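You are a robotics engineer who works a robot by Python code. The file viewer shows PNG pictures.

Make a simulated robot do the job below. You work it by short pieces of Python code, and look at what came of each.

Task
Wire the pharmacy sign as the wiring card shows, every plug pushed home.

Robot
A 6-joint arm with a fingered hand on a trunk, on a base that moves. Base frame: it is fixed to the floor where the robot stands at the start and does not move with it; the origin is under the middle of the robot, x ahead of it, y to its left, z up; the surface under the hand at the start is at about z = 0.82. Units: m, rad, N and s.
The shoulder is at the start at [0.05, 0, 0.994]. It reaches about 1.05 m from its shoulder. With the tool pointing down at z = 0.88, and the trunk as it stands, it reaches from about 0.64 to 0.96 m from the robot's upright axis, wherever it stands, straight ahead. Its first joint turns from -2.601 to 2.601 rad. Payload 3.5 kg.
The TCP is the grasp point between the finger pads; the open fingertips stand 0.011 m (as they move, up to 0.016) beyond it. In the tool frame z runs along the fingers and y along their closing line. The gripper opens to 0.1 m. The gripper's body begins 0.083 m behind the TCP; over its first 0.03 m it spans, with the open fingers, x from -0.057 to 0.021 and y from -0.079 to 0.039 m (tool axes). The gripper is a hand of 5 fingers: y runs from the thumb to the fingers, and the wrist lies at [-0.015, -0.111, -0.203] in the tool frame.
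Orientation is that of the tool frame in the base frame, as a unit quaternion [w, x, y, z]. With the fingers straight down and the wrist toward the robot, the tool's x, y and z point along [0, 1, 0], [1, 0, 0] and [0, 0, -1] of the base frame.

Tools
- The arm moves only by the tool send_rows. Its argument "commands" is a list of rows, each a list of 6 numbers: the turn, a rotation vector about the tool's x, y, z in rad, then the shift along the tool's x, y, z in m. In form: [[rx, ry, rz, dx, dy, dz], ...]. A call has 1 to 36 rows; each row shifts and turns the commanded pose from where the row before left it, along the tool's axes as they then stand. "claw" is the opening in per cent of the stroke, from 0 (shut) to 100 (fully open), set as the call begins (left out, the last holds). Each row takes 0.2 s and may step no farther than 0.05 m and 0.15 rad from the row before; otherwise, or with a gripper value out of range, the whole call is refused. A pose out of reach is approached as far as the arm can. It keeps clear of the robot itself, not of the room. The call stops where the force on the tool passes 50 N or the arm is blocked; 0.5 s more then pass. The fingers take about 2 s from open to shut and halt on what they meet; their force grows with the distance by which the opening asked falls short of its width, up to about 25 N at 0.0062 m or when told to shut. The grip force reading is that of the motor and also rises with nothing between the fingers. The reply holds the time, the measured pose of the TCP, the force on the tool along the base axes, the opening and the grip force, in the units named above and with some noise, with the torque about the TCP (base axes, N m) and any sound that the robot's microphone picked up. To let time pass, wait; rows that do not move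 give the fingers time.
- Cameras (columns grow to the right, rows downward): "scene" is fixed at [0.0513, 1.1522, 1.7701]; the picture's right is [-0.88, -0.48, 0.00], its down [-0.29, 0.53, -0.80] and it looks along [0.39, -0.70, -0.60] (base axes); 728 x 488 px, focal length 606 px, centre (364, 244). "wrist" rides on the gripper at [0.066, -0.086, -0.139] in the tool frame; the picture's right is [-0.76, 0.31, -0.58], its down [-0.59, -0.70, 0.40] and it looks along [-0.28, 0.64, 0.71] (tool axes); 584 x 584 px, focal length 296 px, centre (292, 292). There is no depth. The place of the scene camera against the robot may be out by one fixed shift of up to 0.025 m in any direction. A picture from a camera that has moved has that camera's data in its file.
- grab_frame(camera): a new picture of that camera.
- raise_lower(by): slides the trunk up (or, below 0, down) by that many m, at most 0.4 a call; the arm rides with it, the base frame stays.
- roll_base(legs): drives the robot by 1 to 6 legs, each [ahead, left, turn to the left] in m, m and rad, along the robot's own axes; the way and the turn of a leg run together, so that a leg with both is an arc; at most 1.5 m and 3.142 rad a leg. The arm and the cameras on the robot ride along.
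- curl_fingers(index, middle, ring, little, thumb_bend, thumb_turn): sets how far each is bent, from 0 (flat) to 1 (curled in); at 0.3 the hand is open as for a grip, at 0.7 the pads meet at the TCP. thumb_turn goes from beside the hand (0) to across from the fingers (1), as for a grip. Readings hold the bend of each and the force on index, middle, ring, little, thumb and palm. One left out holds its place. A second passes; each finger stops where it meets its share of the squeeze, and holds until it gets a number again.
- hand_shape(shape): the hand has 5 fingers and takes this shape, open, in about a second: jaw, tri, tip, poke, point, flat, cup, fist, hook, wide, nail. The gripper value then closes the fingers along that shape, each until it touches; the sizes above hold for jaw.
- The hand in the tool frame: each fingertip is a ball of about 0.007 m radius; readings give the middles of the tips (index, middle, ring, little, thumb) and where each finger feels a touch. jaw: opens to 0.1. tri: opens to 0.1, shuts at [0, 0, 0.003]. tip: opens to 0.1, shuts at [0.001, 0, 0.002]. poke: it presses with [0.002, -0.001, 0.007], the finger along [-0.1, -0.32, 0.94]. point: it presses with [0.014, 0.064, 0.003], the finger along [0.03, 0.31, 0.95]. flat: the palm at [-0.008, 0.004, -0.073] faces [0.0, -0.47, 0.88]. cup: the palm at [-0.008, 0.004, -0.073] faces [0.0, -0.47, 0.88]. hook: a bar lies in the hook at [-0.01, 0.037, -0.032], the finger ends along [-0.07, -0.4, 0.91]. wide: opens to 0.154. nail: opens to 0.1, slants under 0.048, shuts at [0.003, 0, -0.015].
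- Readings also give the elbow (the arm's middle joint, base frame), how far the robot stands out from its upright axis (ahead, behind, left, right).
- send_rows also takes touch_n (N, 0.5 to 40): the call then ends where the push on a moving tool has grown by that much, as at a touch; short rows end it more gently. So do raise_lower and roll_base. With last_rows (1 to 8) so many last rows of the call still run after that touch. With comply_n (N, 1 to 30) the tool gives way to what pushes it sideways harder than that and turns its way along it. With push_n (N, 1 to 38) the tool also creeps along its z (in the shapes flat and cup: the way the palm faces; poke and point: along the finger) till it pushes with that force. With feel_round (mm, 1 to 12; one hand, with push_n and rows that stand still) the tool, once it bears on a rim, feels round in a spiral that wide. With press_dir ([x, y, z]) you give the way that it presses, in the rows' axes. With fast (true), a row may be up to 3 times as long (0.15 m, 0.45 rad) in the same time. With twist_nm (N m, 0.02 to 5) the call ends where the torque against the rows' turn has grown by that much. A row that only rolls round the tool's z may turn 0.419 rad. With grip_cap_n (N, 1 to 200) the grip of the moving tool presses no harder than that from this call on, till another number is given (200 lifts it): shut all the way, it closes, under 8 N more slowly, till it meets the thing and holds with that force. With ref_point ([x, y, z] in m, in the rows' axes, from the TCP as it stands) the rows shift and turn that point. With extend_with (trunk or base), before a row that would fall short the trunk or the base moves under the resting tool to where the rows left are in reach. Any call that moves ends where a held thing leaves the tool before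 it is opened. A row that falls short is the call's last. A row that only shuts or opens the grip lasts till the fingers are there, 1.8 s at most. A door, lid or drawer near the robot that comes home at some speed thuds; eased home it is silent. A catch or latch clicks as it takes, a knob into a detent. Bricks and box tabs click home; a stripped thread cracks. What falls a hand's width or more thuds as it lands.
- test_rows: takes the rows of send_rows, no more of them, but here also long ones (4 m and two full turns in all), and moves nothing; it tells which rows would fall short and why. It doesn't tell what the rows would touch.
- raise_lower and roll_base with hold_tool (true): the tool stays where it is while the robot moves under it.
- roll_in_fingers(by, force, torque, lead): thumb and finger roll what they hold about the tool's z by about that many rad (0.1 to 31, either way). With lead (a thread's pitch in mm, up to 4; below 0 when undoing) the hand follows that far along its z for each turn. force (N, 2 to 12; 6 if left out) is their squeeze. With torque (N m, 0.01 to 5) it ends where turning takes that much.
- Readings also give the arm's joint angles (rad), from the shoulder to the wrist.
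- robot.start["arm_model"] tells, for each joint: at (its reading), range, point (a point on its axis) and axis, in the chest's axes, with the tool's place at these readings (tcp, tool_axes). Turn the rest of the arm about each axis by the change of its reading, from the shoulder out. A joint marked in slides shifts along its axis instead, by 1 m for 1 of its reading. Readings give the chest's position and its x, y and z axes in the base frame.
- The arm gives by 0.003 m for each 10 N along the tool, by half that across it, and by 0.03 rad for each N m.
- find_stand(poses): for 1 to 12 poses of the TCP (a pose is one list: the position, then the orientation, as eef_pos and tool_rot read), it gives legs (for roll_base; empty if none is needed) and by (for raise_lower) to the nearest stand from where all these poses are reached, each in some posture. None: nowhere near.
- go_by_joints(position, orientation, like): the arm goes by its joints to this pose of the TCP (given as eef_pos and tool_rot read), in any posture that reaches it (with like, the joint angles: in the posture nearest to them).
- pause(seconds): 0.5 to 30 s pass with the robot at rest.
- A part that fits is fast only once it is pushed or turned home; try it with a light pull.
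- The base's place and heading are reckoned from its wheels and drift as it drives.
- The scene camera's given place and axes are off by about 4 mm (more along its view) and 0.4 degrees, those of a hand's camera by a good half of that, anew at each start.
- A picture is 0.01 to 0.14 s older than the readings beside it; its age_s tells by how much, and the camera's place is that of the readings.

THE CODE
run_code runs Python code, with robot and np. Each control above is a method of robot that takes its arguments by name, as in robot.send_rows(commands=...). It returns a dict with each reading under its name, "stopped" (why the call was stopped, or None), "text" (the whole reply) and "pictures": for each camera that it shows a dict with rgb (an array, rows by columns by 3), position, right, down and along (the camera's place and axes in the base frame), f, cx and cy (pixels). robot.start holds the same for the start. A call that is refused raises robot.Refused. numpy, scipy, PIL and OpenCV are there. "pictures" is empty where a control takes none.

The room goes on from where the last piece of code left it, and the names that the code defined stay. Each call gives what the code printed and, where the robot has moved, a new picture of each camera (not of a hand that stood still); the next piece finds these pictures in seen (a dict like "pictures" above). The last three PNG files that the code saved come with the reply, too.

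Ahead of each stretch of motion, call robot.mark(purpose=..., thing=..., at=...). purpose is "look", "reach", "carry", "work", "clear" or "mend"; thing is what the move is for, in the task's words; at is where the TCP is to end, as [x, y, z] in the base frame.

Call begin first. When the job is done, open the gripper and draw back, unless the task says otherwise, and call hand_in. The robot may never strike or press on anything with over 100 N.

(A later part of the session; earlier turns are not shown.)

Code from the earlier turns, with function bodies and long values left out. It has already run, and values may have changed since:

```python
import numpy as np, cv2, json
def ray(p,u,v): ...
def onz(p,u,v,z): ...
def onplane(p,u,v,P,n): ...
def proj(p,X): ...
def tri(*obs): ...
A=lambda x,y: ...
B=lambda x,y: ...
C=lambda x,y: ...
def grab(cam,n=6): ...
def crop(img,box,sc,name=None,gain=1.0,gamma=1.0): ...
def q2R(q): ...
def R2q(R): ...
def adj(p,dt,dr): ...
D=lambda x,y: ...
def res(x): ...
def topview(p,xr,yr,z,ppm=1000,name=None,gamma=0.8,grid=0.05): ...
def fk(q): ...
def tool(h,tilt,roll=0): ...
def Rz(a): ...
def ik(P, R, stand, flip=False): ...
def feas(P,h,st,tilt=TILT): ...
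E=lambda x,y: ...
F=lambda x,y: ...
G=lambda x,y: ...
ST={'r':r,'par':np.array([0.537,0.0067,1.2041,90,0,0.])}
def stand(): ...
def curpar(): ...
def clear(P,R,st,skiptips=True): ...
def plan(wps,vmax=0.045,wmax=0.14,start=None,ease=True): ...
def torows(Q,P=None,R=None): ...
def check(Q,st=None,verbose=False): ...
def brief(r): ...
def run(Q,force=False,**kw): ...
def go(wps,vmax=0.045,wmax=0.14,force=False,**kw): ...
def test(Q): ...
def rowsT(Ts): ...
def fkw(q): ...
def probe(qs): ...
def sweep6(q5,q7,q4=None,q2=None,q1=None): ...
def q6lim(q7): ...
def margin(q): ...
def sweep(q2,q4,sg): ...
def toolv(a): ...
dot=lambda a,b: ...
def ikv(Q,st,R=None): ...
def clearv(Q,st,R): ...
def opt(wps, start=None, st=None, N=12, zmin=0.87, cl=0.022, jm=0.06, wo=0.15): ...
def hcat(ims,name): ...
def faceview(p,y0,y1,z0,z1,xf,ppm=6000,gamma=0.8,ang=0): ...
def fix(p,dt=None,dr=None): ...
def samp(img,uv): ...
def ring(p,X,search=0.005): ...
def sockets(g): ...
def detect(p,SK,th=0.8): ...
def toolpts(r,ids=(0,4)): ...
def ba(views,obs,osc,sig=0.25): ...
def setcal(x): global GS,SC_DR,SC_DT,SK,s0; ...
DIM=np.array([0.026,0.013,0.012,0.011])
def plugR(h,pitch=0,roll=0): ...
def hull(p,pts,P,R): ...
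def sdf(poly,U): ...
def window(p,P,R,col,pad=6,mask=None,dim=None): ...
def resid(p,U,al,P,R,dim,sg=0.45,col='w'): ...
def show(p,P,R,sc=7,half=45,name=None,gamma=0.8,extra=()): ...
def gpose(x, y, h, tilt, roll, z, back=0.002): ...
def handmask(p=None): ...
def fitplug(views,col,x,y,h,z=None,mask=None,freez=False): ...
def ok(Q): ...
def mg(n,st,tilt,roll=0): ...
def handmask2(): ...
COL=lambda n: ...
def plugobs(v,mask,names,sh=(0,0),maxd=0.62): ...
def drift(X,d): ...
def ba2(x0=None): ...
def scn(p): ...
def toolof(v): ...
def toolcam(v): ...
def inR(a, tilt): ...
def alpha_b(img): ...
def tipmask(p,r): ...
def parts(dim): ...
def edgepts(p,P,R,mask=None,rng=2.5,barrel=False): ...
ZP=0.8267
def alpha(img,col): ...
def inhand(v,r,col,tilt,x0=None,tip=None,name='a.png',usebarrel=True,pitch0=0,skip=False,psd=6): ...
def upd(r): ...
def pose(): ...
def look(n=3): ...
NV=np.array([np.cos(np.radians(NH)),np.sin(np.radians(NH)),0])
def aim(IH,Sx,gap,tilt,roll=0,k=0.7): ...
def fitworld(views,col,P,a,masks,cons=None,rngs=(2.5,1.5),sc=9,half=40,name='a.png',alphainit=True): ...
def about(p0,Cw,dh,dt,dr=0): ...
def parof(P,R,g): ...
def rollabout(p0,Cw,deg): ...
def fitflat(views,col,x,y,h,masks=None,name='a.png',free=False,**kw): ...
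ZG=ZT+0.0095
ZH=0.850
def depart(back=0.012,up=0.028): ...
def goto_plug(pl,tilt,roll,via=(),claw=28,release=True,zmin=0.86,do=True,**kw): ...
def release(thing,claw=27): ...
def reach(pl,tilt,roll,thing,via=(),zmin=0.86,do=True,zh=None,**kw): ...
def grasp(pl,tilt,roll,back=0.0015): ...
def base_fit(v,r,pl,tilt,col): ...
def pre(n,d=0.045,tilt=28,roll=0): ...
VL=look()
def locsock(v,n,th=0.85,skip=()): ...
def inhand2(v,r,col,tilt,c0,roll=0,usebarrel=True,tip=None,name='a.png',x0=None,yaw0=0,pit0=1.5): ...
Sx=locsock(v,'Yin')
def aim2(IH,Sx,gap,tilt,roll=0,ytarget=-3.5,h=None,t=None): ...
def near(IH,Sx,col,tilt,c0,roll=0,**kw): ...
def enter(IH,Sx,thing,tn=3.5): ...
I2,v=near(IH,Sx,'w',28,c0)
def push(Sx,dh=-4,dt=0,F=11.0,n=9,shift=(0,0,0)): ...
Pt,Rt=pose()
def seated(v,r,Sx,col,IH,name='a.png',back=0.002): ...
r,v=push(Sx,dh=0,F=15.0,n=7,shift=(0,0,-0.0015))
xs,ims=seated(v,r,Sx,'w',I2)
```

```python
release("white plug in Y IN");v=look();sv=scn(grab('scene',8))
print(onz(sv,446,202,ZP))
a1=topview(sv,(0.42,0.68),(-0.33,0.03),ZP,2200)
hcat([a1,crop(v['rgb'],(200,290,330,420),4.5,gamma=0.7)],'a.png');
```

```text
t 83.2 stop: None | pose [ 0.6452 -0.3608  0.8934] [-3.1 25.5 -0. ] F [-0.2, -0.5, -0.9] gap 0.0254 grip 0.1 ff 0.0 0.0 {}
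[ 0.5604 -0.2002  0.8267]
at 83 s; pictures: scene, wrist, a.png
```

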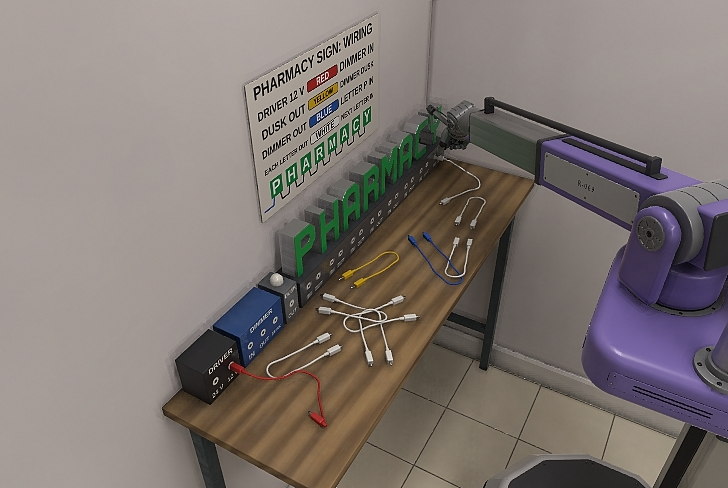

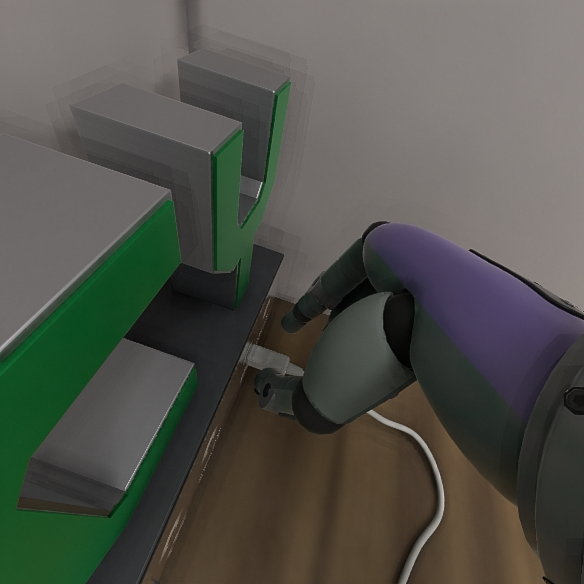

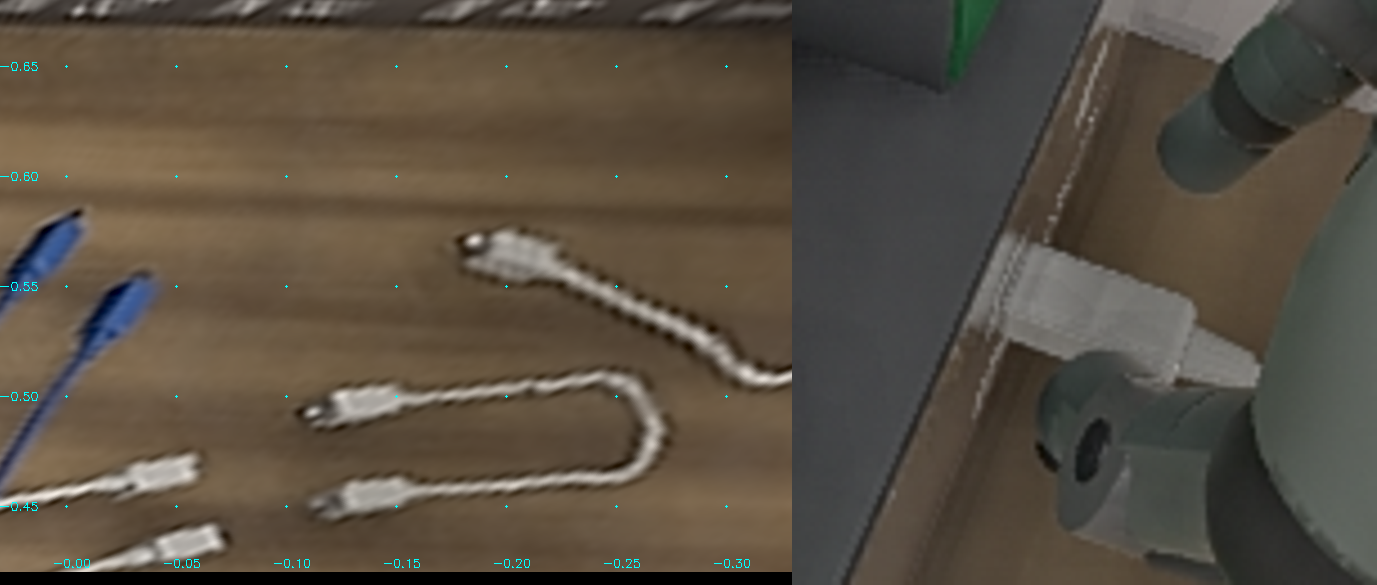

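```python
PINCH=np.array([0.0004,0.001,0.003])
pl=fitflat([sv],'w',0.564,-0.203,76,name=None)
r=reach(pl,28,3,"white lead for C OUT to Y IN, second plug",via=[(0.615,-0.31,0.90,25,27,2)]);v=look()
pl=fitflat([fix(v)],'w',*pl,half=55,sc=6)
```

```text
flat [ 0.5619 -0.2065  0.8267] [71.5 -0.  -0. ]
rows 12 margin 0.377 joint 3 row 0 clear (0.036, 'base', 2) row 0 max joint step 0.27
rows 12 margin 0.377 joint 3 row 0 clear (0.036, 'base', 2) row 0 max joint step 0.27
t 86.0 stop: None | pose [ 0.5585 -0.2078  0.8513] [71.6 28.3  2.8] F [0.8, 0.3, -0.5] gap 0.0254 grip 0.0 ff 0.0 0.1 {}
flat [ 0.5629 -0.2025  0.8267] [71.5 -0.  -0.1]
at 86 s; pictures: scene, wrist, a.png
```

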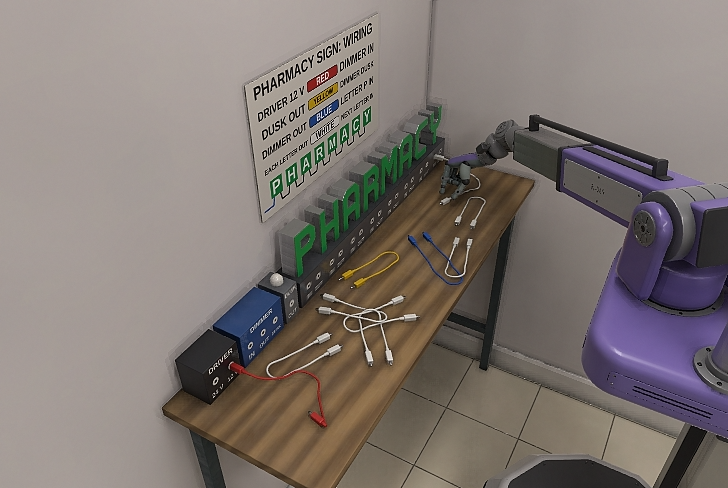

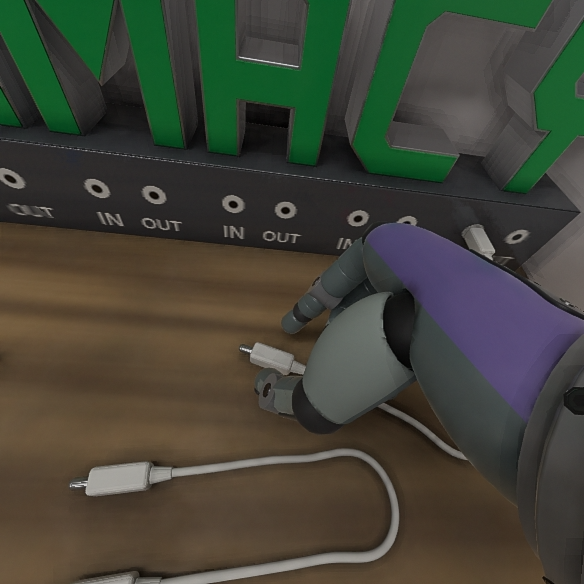

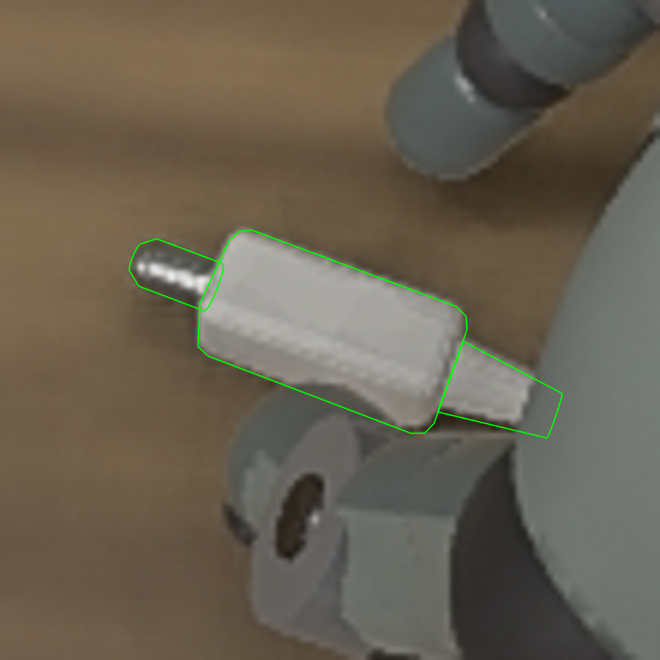

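```python
locsock(v,'A2out')
r,vg=grasp(pl,28,3);v=look();c0,im0=base_fit(v,r,pl,28,'w')
assert r['grasp_force']>6
def carry2(n,thing,via=(),tilt=28,roll=0,d=0.04,zmin=0.855,**kw):
    p=curpar();a=p.copy();a[2]+=0.018;g=pre(n,d,tilt,roll)
    Q=np.vstack([a,opt(list(via)+[g],start=a,zmin=min(zmin,a[2]),**kw)])
    if check(Q[1:]) and ok(Q):
        robot.mark(purpose="carry",thing=thing,at=[float(k) for k in pre(n,0.0,tilt,roll)[:3]])
        return run(Q,force=True)
    raise Exception('path')
r=carry2('Cout',"white lead for C OUT to Y IN, second plug",via=[(0.575,-0.245,0.872,40,28,1.5)]);v=look(4)
Sx=locsock(v,'Cout');IH=inhand2(v,r,'w',28,c0,name=None);hcat([im0,IH['im']],'a.png');
```

```text
socket A2out offset mm [-0.4  1.7 -0.4] {'Min': 0.94, 'Mout': 0.94, 'A2in': 0.95, 'A2out': 0.94, 'Cin': 0.94, 'Yout': 0.94} rms 0.34
rows 5 margin 0.561 joint 3 row 4 clear (0.0133, 'table', 5) row 4 max joint step 0.01
t 88.1 stop: stopped in row 5: the force on the tool changed by as much as was asked; the commanded pose now lies on the row's line, as far along as the tool got | pose [ 0.5611 -0.2057  0.8317] [71.7 28.2  2.7] F [0.3, 0.3, 0.5] gap 0.0252 grip 0.0 ff 0.4 0.0 {}
tips [0.8266 0.8297]
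t 90.2 stop: None | pose [ 0.5625 -0.2053  0.8326] [71.7 28.2  2.8] F [0.4, 0.1, 0.3] gap 0.0084 grip 25.6 ff 22.5 22.5 {'mean force': [-0.21, -0.06, 0.38]}
[[0.0012, 0.0113, 0.0025], None, None, None, [0.0018, -0.0002, 0.0017]] [0.0015, 0.0155, 0.003] [0.0023, -0.0047, 0.002]
on table: c(tool) [-0.1  5.3  6. ] dyaw -0.5 roll -2.1 pinch in plug [-0.4 -0.6  4.2]
rows 11 margin 0.631 joint 3 row 0 clear (0.039, 'table', 5) row 0 max joint step 0.29
rows 12 margin 0.595 joint 3 row 0 clear (0.0345, 'table', 5) row 0 max joint step 0.29
t 93.1 stop: None | pose [ 0.6025 -0.3016  0.8683] [-0.4 27.5 -0.1] F [0.4, -0.6, -0.5] gap 0.0083 grip 25.3 ff 23.4 23.3 {}
socket Cout offset mm [-0.3  0.6  0.1] {'Cin': 0.93, 'Cout': 0.94, 'Yout': 0.87} rms 0.28
in hand c [-0.6  5.4  6. ] ypr [-0.4  1.1 -2.3] contacts [[-0.8, -5.1, 3.2], [-0.2, 5.7, 4.8]] tip [20.1  5.6 16.5]
at 93 s; pictures: scene, wrist, a.png
```

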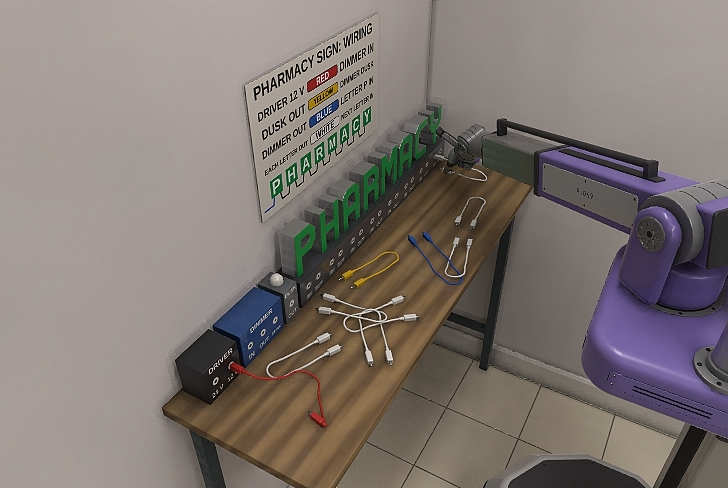

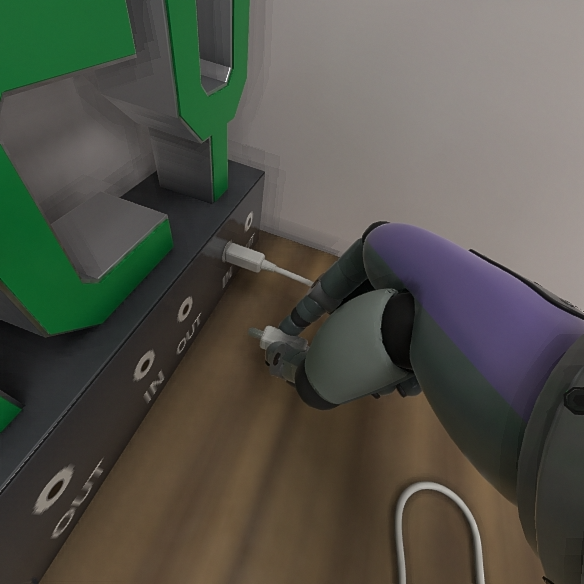

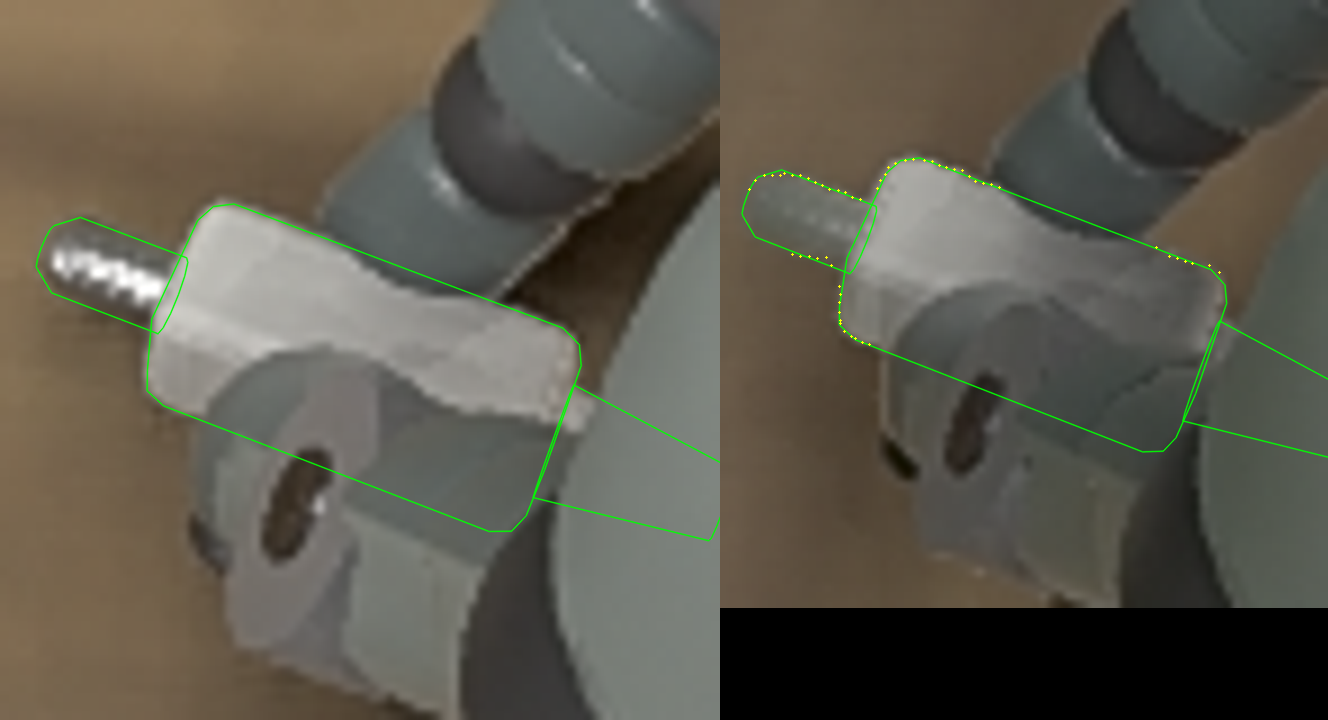

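```python
def enter2(IH,Sx,tilt,thing,roll=0,tn=3.5,dz=0.0):
    Sx=Sx+[0,0,dz];g=aim2(IH,Sx,0.0,tilt,roll);p=curpar();Pt,Rt=pose();gap=(Sx-Pt-Rt@IH['tip'])@NV
    at=lambda d:g+np.r_[NV*d,0,0,0]
    a=at(-min(0.016,gap*0.5));Q=np.array([(p+a)/2,a]+[at(d) for d in (-0.008,-0.003,0.001,0.005,0.0085) if d>-gap*0.5])
    robot.mark(purpose="work",thing=thing,at=[float(k) for k in at(0.0094)[:3]])
    r=run(Q,touch_n=tn,force=True);v=look();Pt,Rt=pose();e=Pt+Rt@IH['tip']-Sx;print('tip-socket mm',np.round(e*1000,1),r.get('heard'))
    return e,v,r
e,v,r=enter2(IH,Sx,28,"white plug into C OUT")
xs,ims=seated(v,r,Sx,'w',IH,name=None,back=0.0005);hcat([ims[0],crop(v['rgb'],(200,290,310,400),6.5,gamma=0.7)],'a.png');
```

```text
rows 7 margin 0.470 joint 3 row 6 clear (0.0155, 'letters', 12) row 6 max joint step 0.06
t 95.8 stop: stopped in row 7: the force on the tool changed by as much as was asked; the commanded pose now lies on the row's line, as far along as the tool got | pose [ 0.6458 -0.2978  0.8709] [-3.9 27.4 -0.1] F [1.1, -0.6, -0.9] gap 0.0084 grip 24.8 ff 23.6 23.2 {}
tip-socket mm [ 2.4 -1.8  1.9] None
tip-socket mm [ 2.  -0.7  0.1] gap mm 7.4 ypr [-0.4 -3.3 -3.2] pinch in plug [-1.  -0.   3.4]
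at 96 s; pictures: scene, wrist, a.png
```

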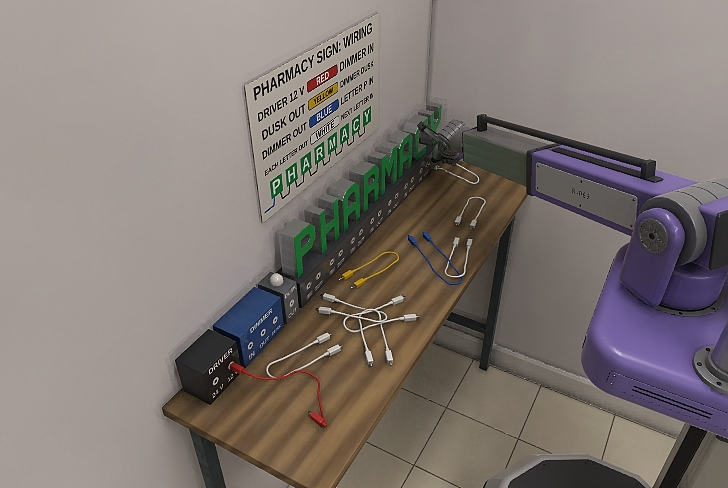

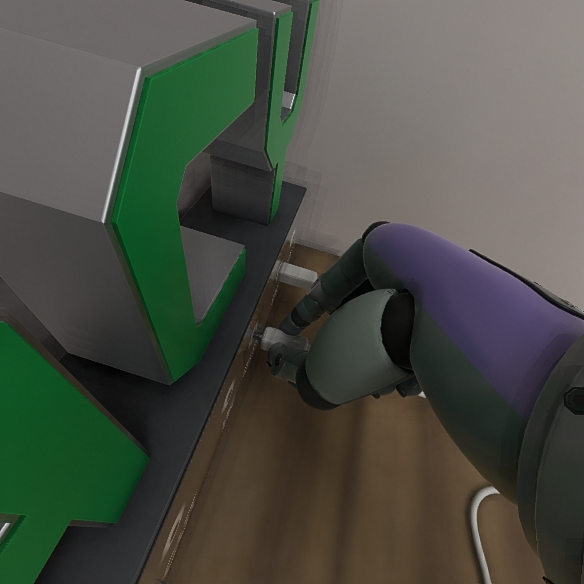

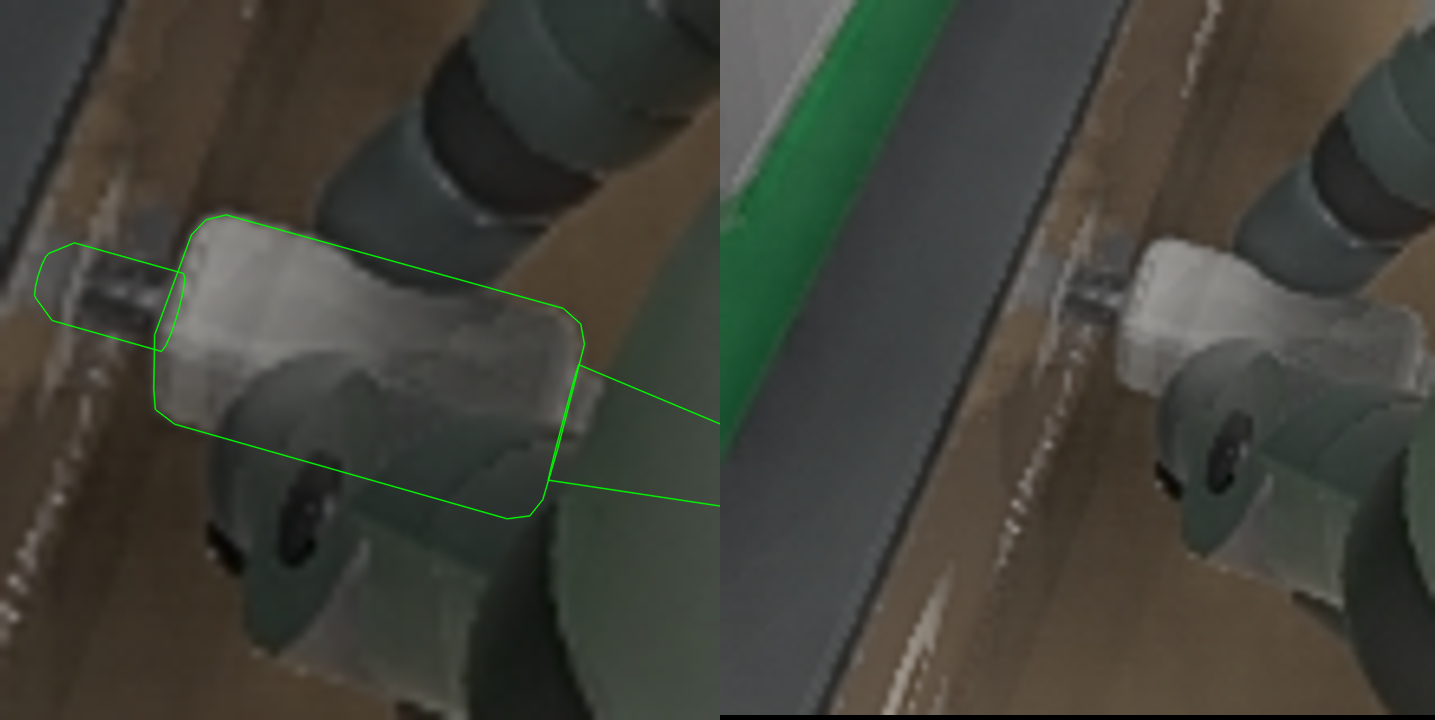

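```python
r,v=push(Sx,dh=-3,F=15.0,n=10,shift=(0,0,-0.0015));xs,ims=seated(v,r,Sx,'w',IH);print(r['touch'],r['torque'])
```

```text
rows 10 margin 0.483 joint 3 row 2 clear (0.0166, 'letters', 12) row 2 max joint step 0.03
t 98.0 stop: None | pose [ 0.6546 -0.2981  0.8706] [-7.  27.3  0.2] F [-13.1, 1.1, -0.1] gap 0.0078 grip 25.0 ff 23.0 24.2 {'mean force': [-9.99, -0.78, 1.46], 'heard': 'snap'}
tip-socket mm [11.   0.1 -0.5] gap mm -1.6 ypr [ 1.7 -5.4 -5. ] pinch in plug [-1.4  0.1  3.4]
[[0.0005, 0.0125, 0.003], None, None, None, [-0.0014, 0.0005, 0.0016]] [0.01, -0.04, -0.14]
at 98 s; pictures: scene, wrist, a.png
```

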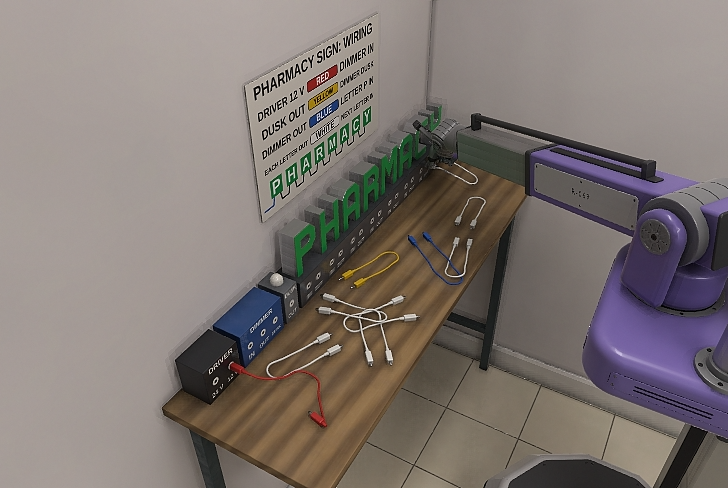

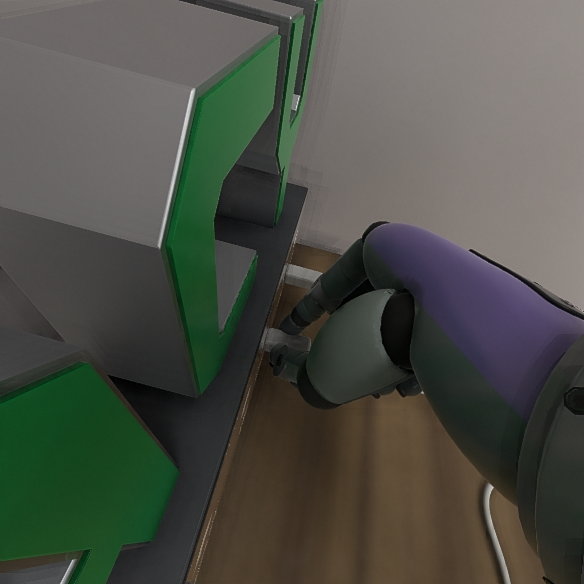

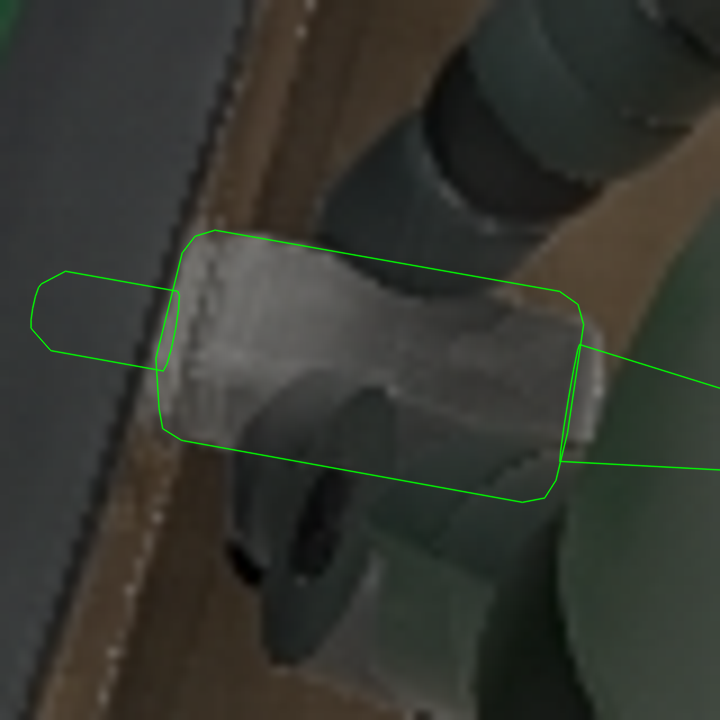

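```python
release("white plug in C OUT");v=look()
def gm(x,y,h,tilt=28,roll=3):
    g=np.array([gpose(x,y,h,tilt,roll,z) for z in (0.83,0.865)]);q=ikv(g,stand());m=min((margin(k) for k in q));c=clearv(g,stand(),toolv(g[:,3:]))[:,2:].min()
    return '%5.2f/%d c%.3f'%(m[0],m[1],c)
for xy in [(0.454,-0.136),(0.48,-0.18)]:
    for tl in (28,22):
        print(xy,tl,[ (h,gm(*xy,h,tl)) for h in (97,110,125,140,155)])
crop(v['rgb'],(200,230,340,420),4.5,'a.png',gamma=0.7);
```

```text
t 101.7 stop: None | pose [ 0.6475 -0.2961  0.8936] [-7.  27.2  0.3] F [-0.1, 0.4, -0.3] gap 0.0246 grip 0.1 ff 0.1 0.0 {}
(0.454, -0.136) 28 [(97, ' 0.25/2 c0.016'), (110, ' 0.02/2 c0.016'), (125, '-0.16/2 c0.016'), (140, '-0.27/2 c0.016'), (155, '-0.29/2 c0.016')]
(0.454, -0.136) 22 [(97, ' 0.29/2 c0.021'), (110, ' 0.09/2 c0.021'), (125, '-0.10/2 c0.021'), (140, '-0.16/2 c0.021'), (155, '-0.16/2 c0.021')]
(0.48, -0.18) 28 [(97, ' 0.23/2 c0.016'), (110, ' 0.00/2 c0.016'), (125, '-0.18/2 c0.016'), (140, '-0.29/2 c0.016'), (155, '-0.30/2 c0.016')]
(0.48, -0.18) 22 [(97, ' 0.27/2 c0.021'), (110, ' 0.07/2 c0.021'), (125, '-0.12/2 c0.021'), (140, '-0.18/2 c0.021'), (155, '-0.17/2 c0.021')]
at 102 s; pictures: scene, wrist, a.png
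```

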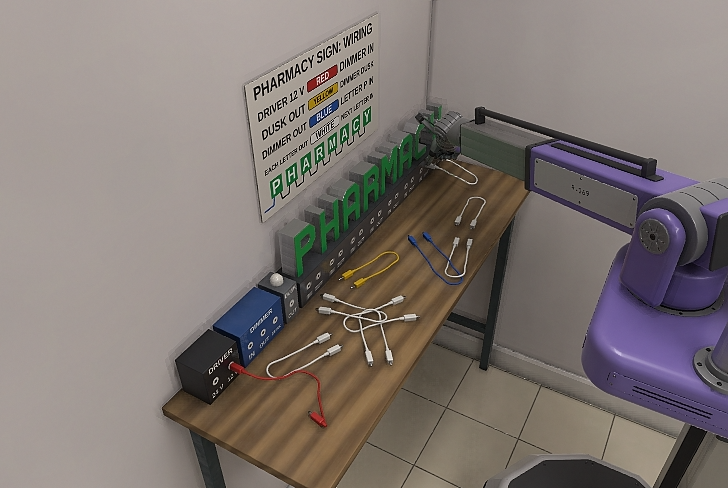

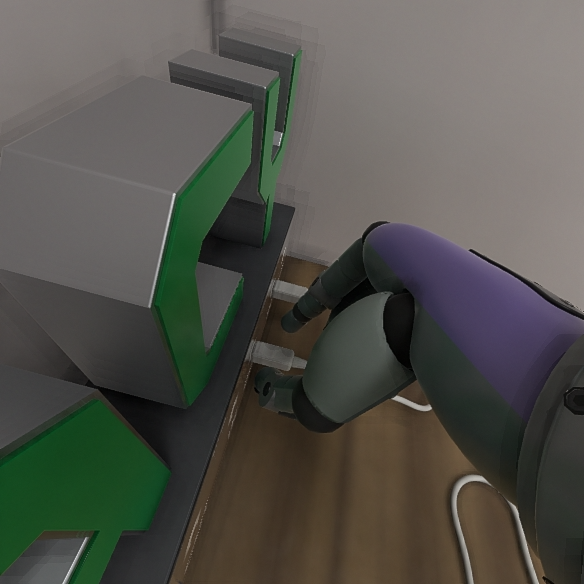

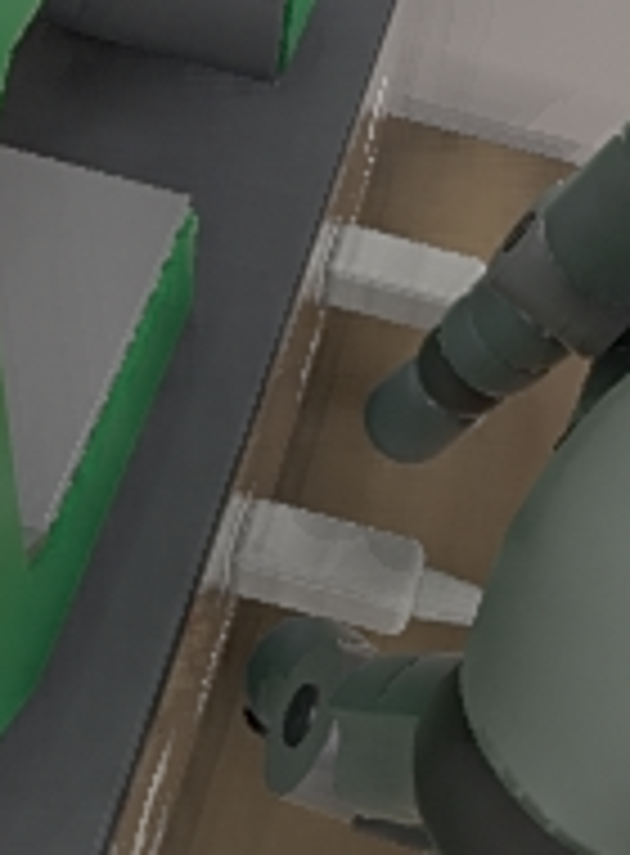

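```python
sv=scn(grab('scene',6));X=onz(fix(VL),230,495,ZP);print(X)
pl=fitflat([fix(VL),sv],'r',X[0],X[1],-8,name='b.png')
r=reach(pl,28,3,"red lead, second plug",via=[(0.605,-0.22,0.93,-5,28,1),(0.56,0.15,0.95,0,28,2),(0.50,0.50,0.91,-6,28,3)],do=False);check(r,verbose=True)
```

```text
[0.4817 0.5932 0.8267]
flat [0.477  0.5946 0.8267] [-10.4   0.   -0.3]
rows 24 margin 0.060 joint 3 row 11 clear (0.0363, 'table', 5) row 23 max joint step 0.09
[ 0.634 -0.279  0.907 -6.496 27.403  0.497] [ 0.6   1.38  0.    0.21 -0.54 -0.76  1.53] (0.041, 'letters', 1)
[ 0.616 -0.244  0.923 -5.667 27.72   0.787] [ 0.58  1.39  0.    0.17 -0.54 -0.77  1.53] (0.0594, 'letters', 1)
[ 0.605 -0.203  0.931 -4.891 27.693  0.987] [ 0.53  1.4   0.    0.14 -0.55 -0.79  1.56] (0.0706, 'letters', 1)
[ 0.598 -0.161  0.936 -4.161 27.632  1.126] [ 0.48  1.4   0.    0.11 -0.57 -0.81  1.61] (0.0778, 'letters', 1)
[ 0.593 -0.119  0.939 -3.439 27.523  1.228] [ 0.42  1.4   0.    0.09 -0.6  -0.84  1.66] (0.0828, 'letters', 1)
[ 0.589 -0.076  0.942 -2.766 27.417  1.307] [ 0.35  1.4   0.    0.07 -0.63 -0.87  1.71] (0.0865, 'letters', 1)
[ 0.587 -0.033  0.944 -2.154 27.318  1.374] [ 0.28  1.4   0.    0.05 -0.65 -0.91  1.78] (0.0895, 'letters', 1)
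[ 0.584  0.01   0.946 -1.625 27.224  1.434] [ 0.2   1.4   0.    0.04 -0.68 -0.95  1.84] (0.0923, 'letters', 1)
[ 0.581  0.053  0.947 -1.216 27.14   1.497] [ 0.12  1.39  0.    0.03 -0.7  -1.    1.91] (0.0952, 'letters', 1)
[ 0.578  0.096  0.948 -0.895 27.067  1.567] [ 0.04  1.39  0.    0.02 -0.72 -1.05  1.98] (0.0986, 'letters', 1)
[ 0.573  0.138  0.948 -0.849 27.022  1.657] [-0.05  1.39  0.    0.01 -0.74 -1.11  2.05] (0.103, 'letters', 1)
[ 0.568  0.181  0.947 -0.877 26.997  1.773] [-0.14  1.39  0.    0.01 -0.75 -1.16  2.12] (0.1088, 'letters', 1)
[ 0.561  0.223  0.946 -1.099 27.022  1.924] [-0.23  1.39  0.    0.01 -0.76 -1.22  2.19] (0.1152, 'letters', 1)
[ 0.554  0.266  0.943 -1.543 27.08   2.098] [-0.31  1.39  0.    0.02 -0.76 -1.28  2.26] (0.1223, 'letters', 1)
[ 0.546  0.308  0.939 -2.136 27.163  2.282] [-0.4   1.38  0.    0.03 -0.76 -1.34  2.34] (0.124, 'table', 5)
[ 0.538  0.35   0.935 -2.846 27.259  2.46 ] [-0.48  1.38  0.    0.04 -0.76 -1.4   2.41] (0.1191, 'table', 5)
[ 0.53   0.391  0.929 -3.679 27.369  2.626] [-0.56  1.37  0.    0.06 -0.75 -1.46  2.49] (0.1131, 'table', 5)
[ 0.52   0.433  0.922 -4.58  27.484  2.764] [-0.63  1.37  0.    0.07 -0.74 -1.51  2.56] (0.1065, 'table', 5)
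[ 0.51   0.474  0.915 -5.589 27.604  2.861] [-0.7   1.36  0.    0.1  -0.72 -1.56  2.63] (0.0986, 'table', 5)
[ 0.5    0.514  0.905 -6.718 27.726  2.912] [-0.77  1.35  0.    0.12 -0.7  -1.61  2.7 ] (0.0887, 'table', 5)
[ 0.488  0.553  0.891 -8.157 27.851  2.955] [-0.83  1.34  0.    0.14 -0.68 -1.65  2.77] (0.0747, 'table', 5)
[ 0.478  0.582  0.875 -9.586 27.951  2.986] [-0.87  1.32  0.    0.17 -0.66 -1.68  2.83] (0.0591, 'table', 5)
[  0.473   0.596   0.867 -10.372  28.      3.   ] [-0.89  1.31  0.    0.18 -0.65 -1.69  2.87] (0.0503, 'table', 5)
[  0.473   0.596   0.853 -10.372  28.      3.   ] [-0.89  1.29  0.    0.18 -0.65 -1.67  2.88] (0.0363, 'table', 5)
at 102 s; pictures: b.png
```

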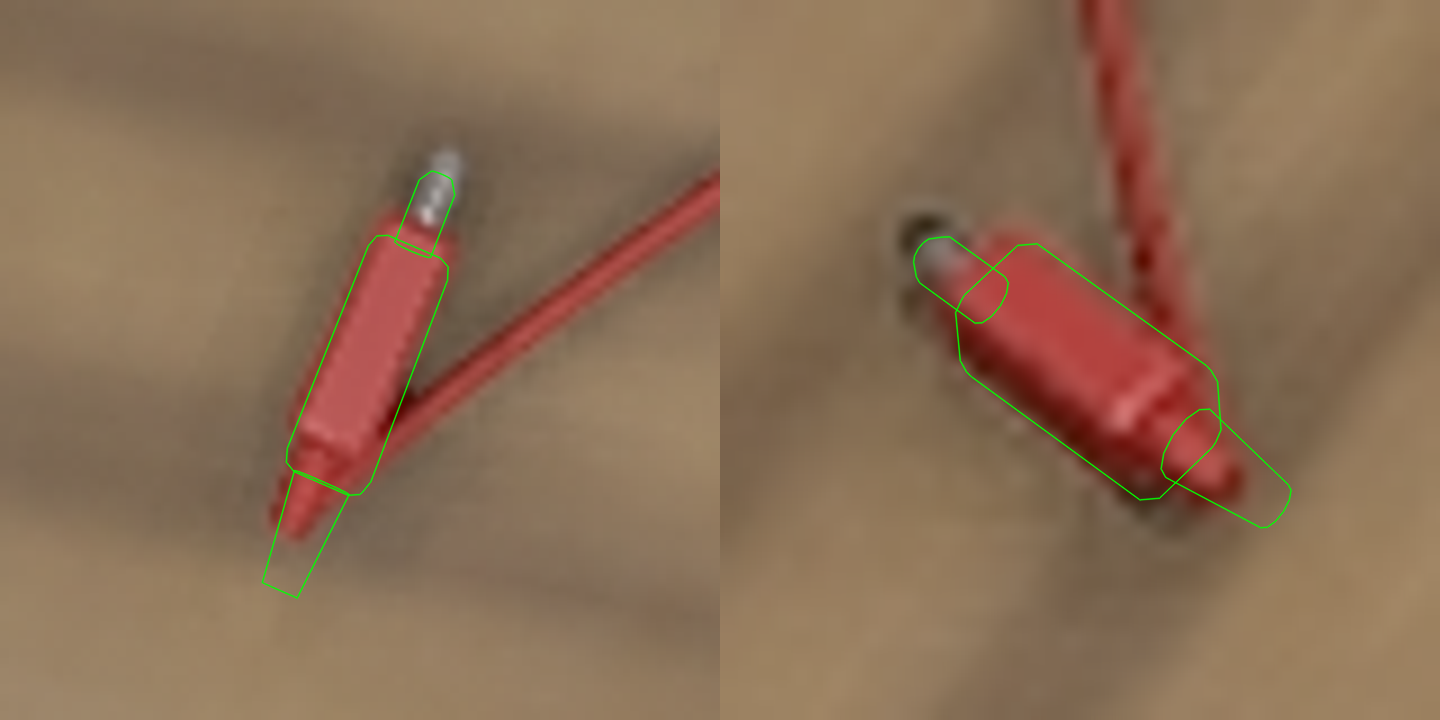

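```python
def reach(pl,tilt,roll,thing,via=(),zmin=0.86,do=True,zh=None,claw=27,back=0.003,**kw):
    g=gpose(*pl,tilt,roll,zh or ZH,back);g2=g.copy();g2[2]+=0.014
    Q=np.vstack([opt(list(via)+[g2],zmin=zmin,**kw),g])
    if not do: return Q
    if check(Q) and ok(Q):
        robot.mark(purpose="reach",thing=thing,at=[float(k) for k in gpose(*pl,tilt,roll,ZG)[:3]])
        return run(Q,force=True,claw=claw)
    raise Exception('path')
pl=np.array([0.4805,0.594,-10.2])
r=reach(pl,28,3,"red lead, second plug",via=[(0.605,-0.22,0.93,-5,28,1),(0.56,0.15,0.95,0,28,2),(0.505,0.50,0.91,-6,28,3)],claw=18,back=-0.011);v=look()
print(r['fingertips'])
pl2=fitflat([fix(v)],'r',*pl,half=55,sc=6,name=None,alphainit=False,rngs=(3,2,1.5))
hcat([show(fix(v),np.r_[pl2[:2],ZP],plugR(pl2[2]),sc=6,half=60),topview(fix(VL),(0.44,0.54),(0.53,0.63),0.824,7000,grid=0.01)],'a.png');
```

```text
rows 23 margin 0.062 joint 3 row 11 clear (0.0363, 'table', 5) row 22 max joint step 0.09
rows 23 margin 0.062 joint 3 row 11 clear (0.0363, 'table', 5) row 22 max joint step 0.09
t 107.4 stop: None | pose [0.487  0.5902 0.8496] [-9.7 28.1  2.8] F [-0.1, 0.3, 0.1] gap 0.0224 grip 0.1 ff 0.0 0.1 {}
[[0.0007, 0.0158, 0.0034], [-0.0093, -0.0125, -0.0332], [-0.0237, -0.0162, -0.0412], [-0.0335, -0.0158, -0.0492], [0.0, -0.0169, 0.0028]]
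flat [0.4805 0.594  0.8267] [-10.2   0.    0. ]
at 107 s; pictures: scene, wrist, a.png
```

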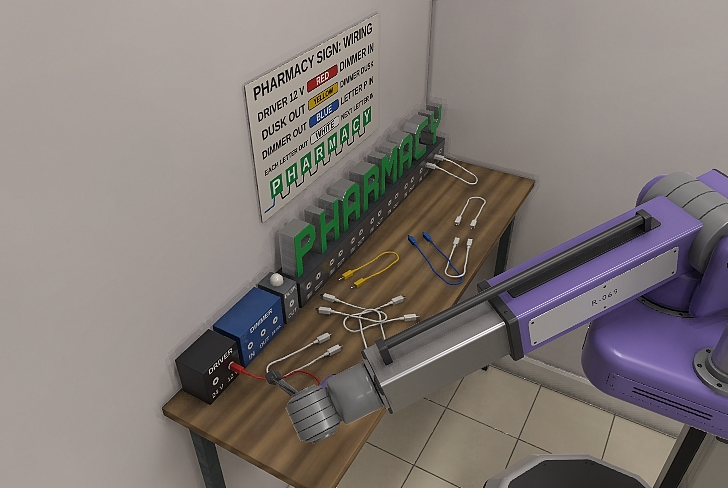

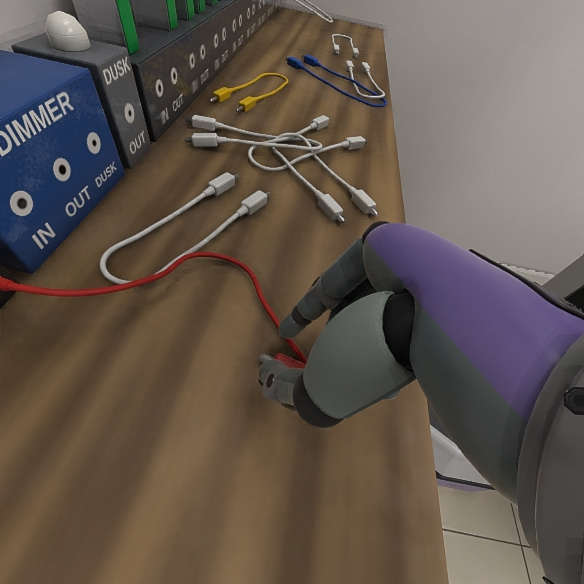

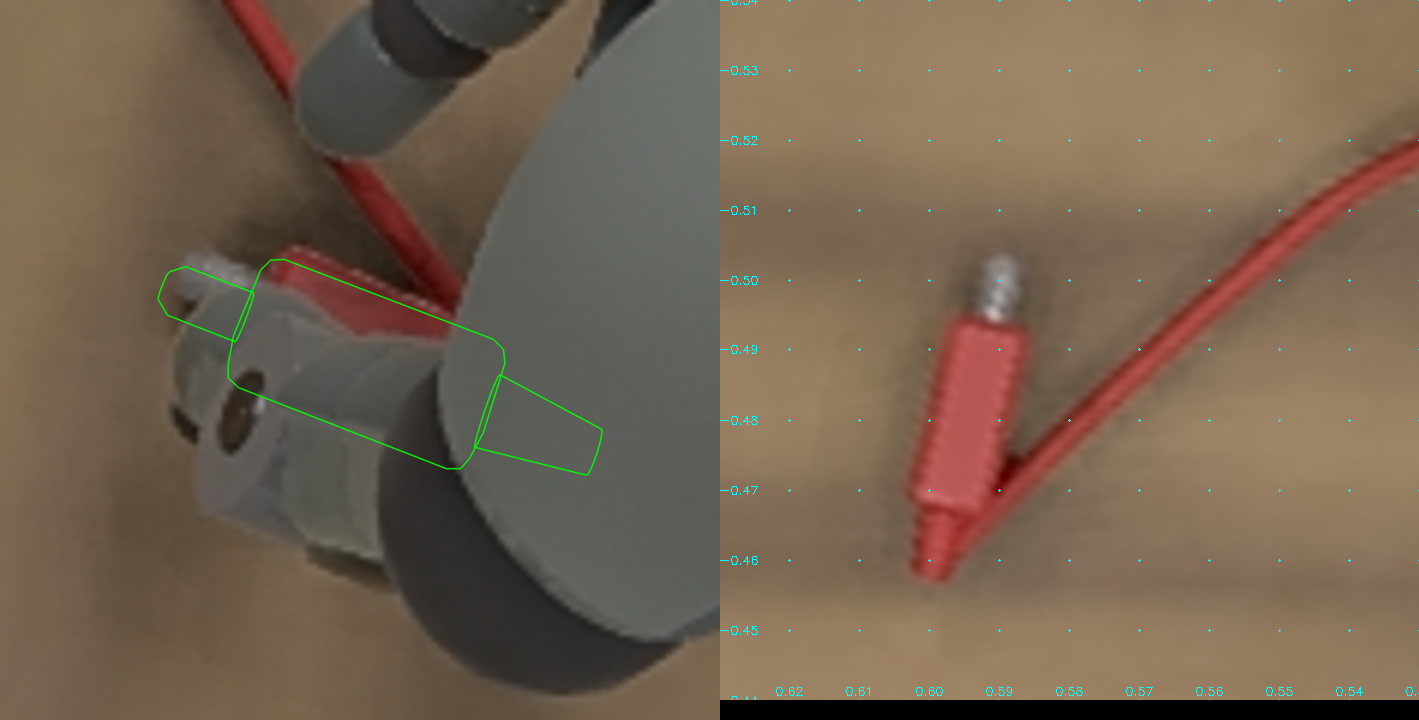

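```python
pl=np.array([0.4797,0.5925,-10.2])
Q=np.array([gpose(*pl,28,3,z,-0.011) for z in (0.841,0.835,0.8315,0.829,0.827)])
r=run(Q,touch_n=2.0,force=True);print(toolpts(r)[:,2]);va=look(2)
p=curpar();d=np.array([np.cos(np.radians(pl[2])),np.sin(np.radians(pl[2])),0])
Q=np.array([p+np.r_[-d*s+[0,0,0.0004],0,0,0] for s in (0.004,0.009,0.013)])
r=run(Q,force=True);vg=look(3);print(toolpts(r)[:,2])
hcat([show(fix(q),np.r_[pl[:2],ZP],plugR(pl[2]),sc=7,half=50) for q in (va,vg)],'a.png');
```

```text
rows 5 margin 0.127 joint 6 row 4 clear (0.0133, 'table', 5) row 4 max joint step 0.01
t 109.1 stop: stopped in row 5: the force on the tool changed by as much as was asked; the commanded pose now lies on the row's line, as far along as the tool got | pose [0.4913 0.5907 0.831 ] [-10.3  28.6   3. ] F [0.1, 0.5, 0.6] gap 0.0205 grip 18.4 ff 12.9 13.0 {}
[0.8296 0.8319]
rows 3 margin 0.107 joint 6 row 2 clear (0.0155, 'table', 5) row 0 max joint step 0.01
t 110.5 stop: None | pose [0.4781 0.5963 0.8319] [-10.3  28.6   3. ] F [0.7, -0.4, -0.6] gap 0.0107 grip 2.3 ff 2.3 2.2 {}
[0.8286 0.8311]
at 111 s; pictures: scene, wrist, a.png
```

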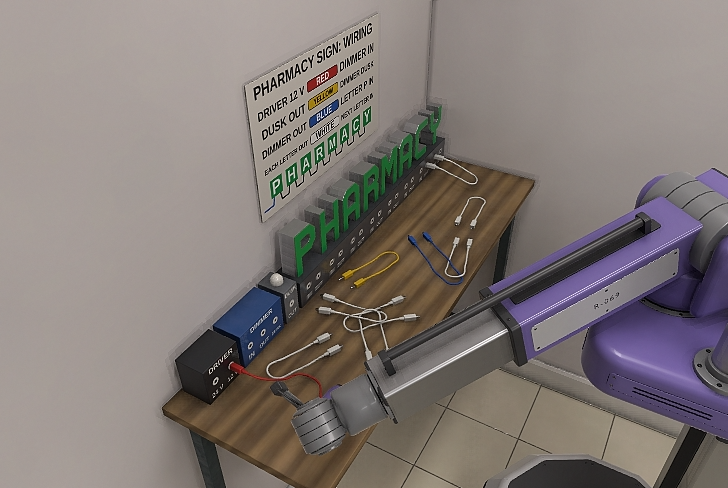

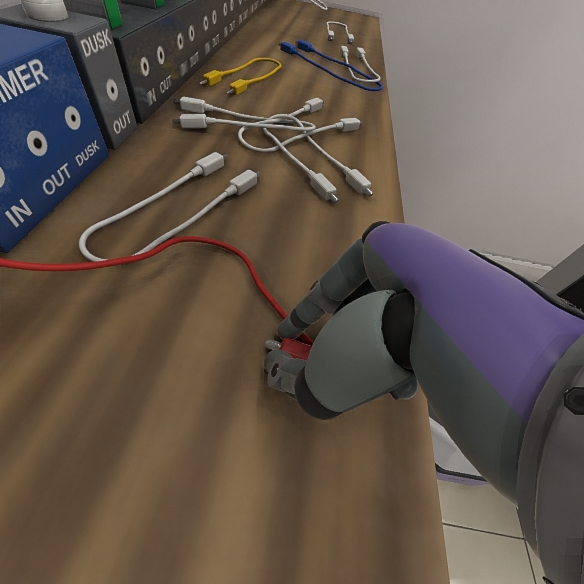

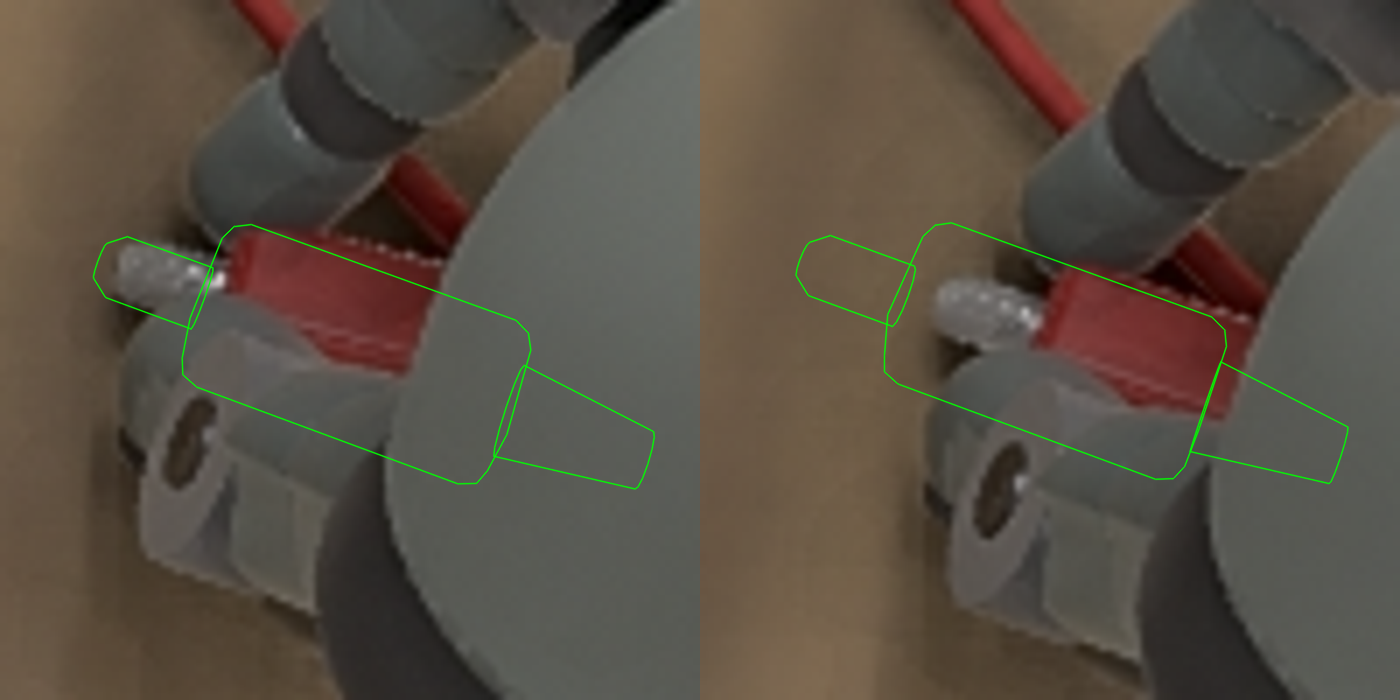

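```python
robot.mark(purpose="mend",thing="red lead, second plug",at=[0.464,0.598,0.832])
print(ST['r']['fingertips'],ST['r'].get('touch'))
p=curpar();Q=np.array([p]+[p+np.r_[-d*s+[0,0,0.0003],0,0,0] for s in (0.004,0.009,0.0135)])
rows=torows(Q);rows[0]=[0.0]*6
r=upd(robot.send_rows(commands=rows,claw=25));brief(r);vg=look(3);print(toolpts(r)[:,2],r['fingertips'])
pl=np.array([0.4655,0.5955,-6])
pl2=fitflat([fix(vg)],'r',*pl,half=55,sc=7)
```

```text
[[0.001, 0.0136, 0.0035], [-0.0078, -0.0141, -0.0432], [-0.0229, -0.0191, -0.0513], [-0.0329, -0.0185, -0.0593], [0.0007, -0.0097, 0.0019]] [[0.0003, 0.0085, 0.0021], None, None, None, [0.0003, -0.0039, 0.002]]
t 112.9 stop: None | pose [0.4647 0.5977 0.8339] [-10.3  28.6   3. ] F [0.3, 0.9, 0.8] gap 0.0269 grip 0.0 ff 0.9 0.0 {}
[0.8293 0.8323] [[-0.0009, 0.0189, 0.0036], [-0.008, -0.0123, -0.0314], [-0.0231, -0.0169, -0.041], [-0.0338, -0.0161, -0.0489], [-0.0009, -0.0206, 0.0025]]
flat [0.4526 0.5963 0.8267] [-4.5 -0.   0. ]
at 113 s; pictures: scene, wrist, a.png
```

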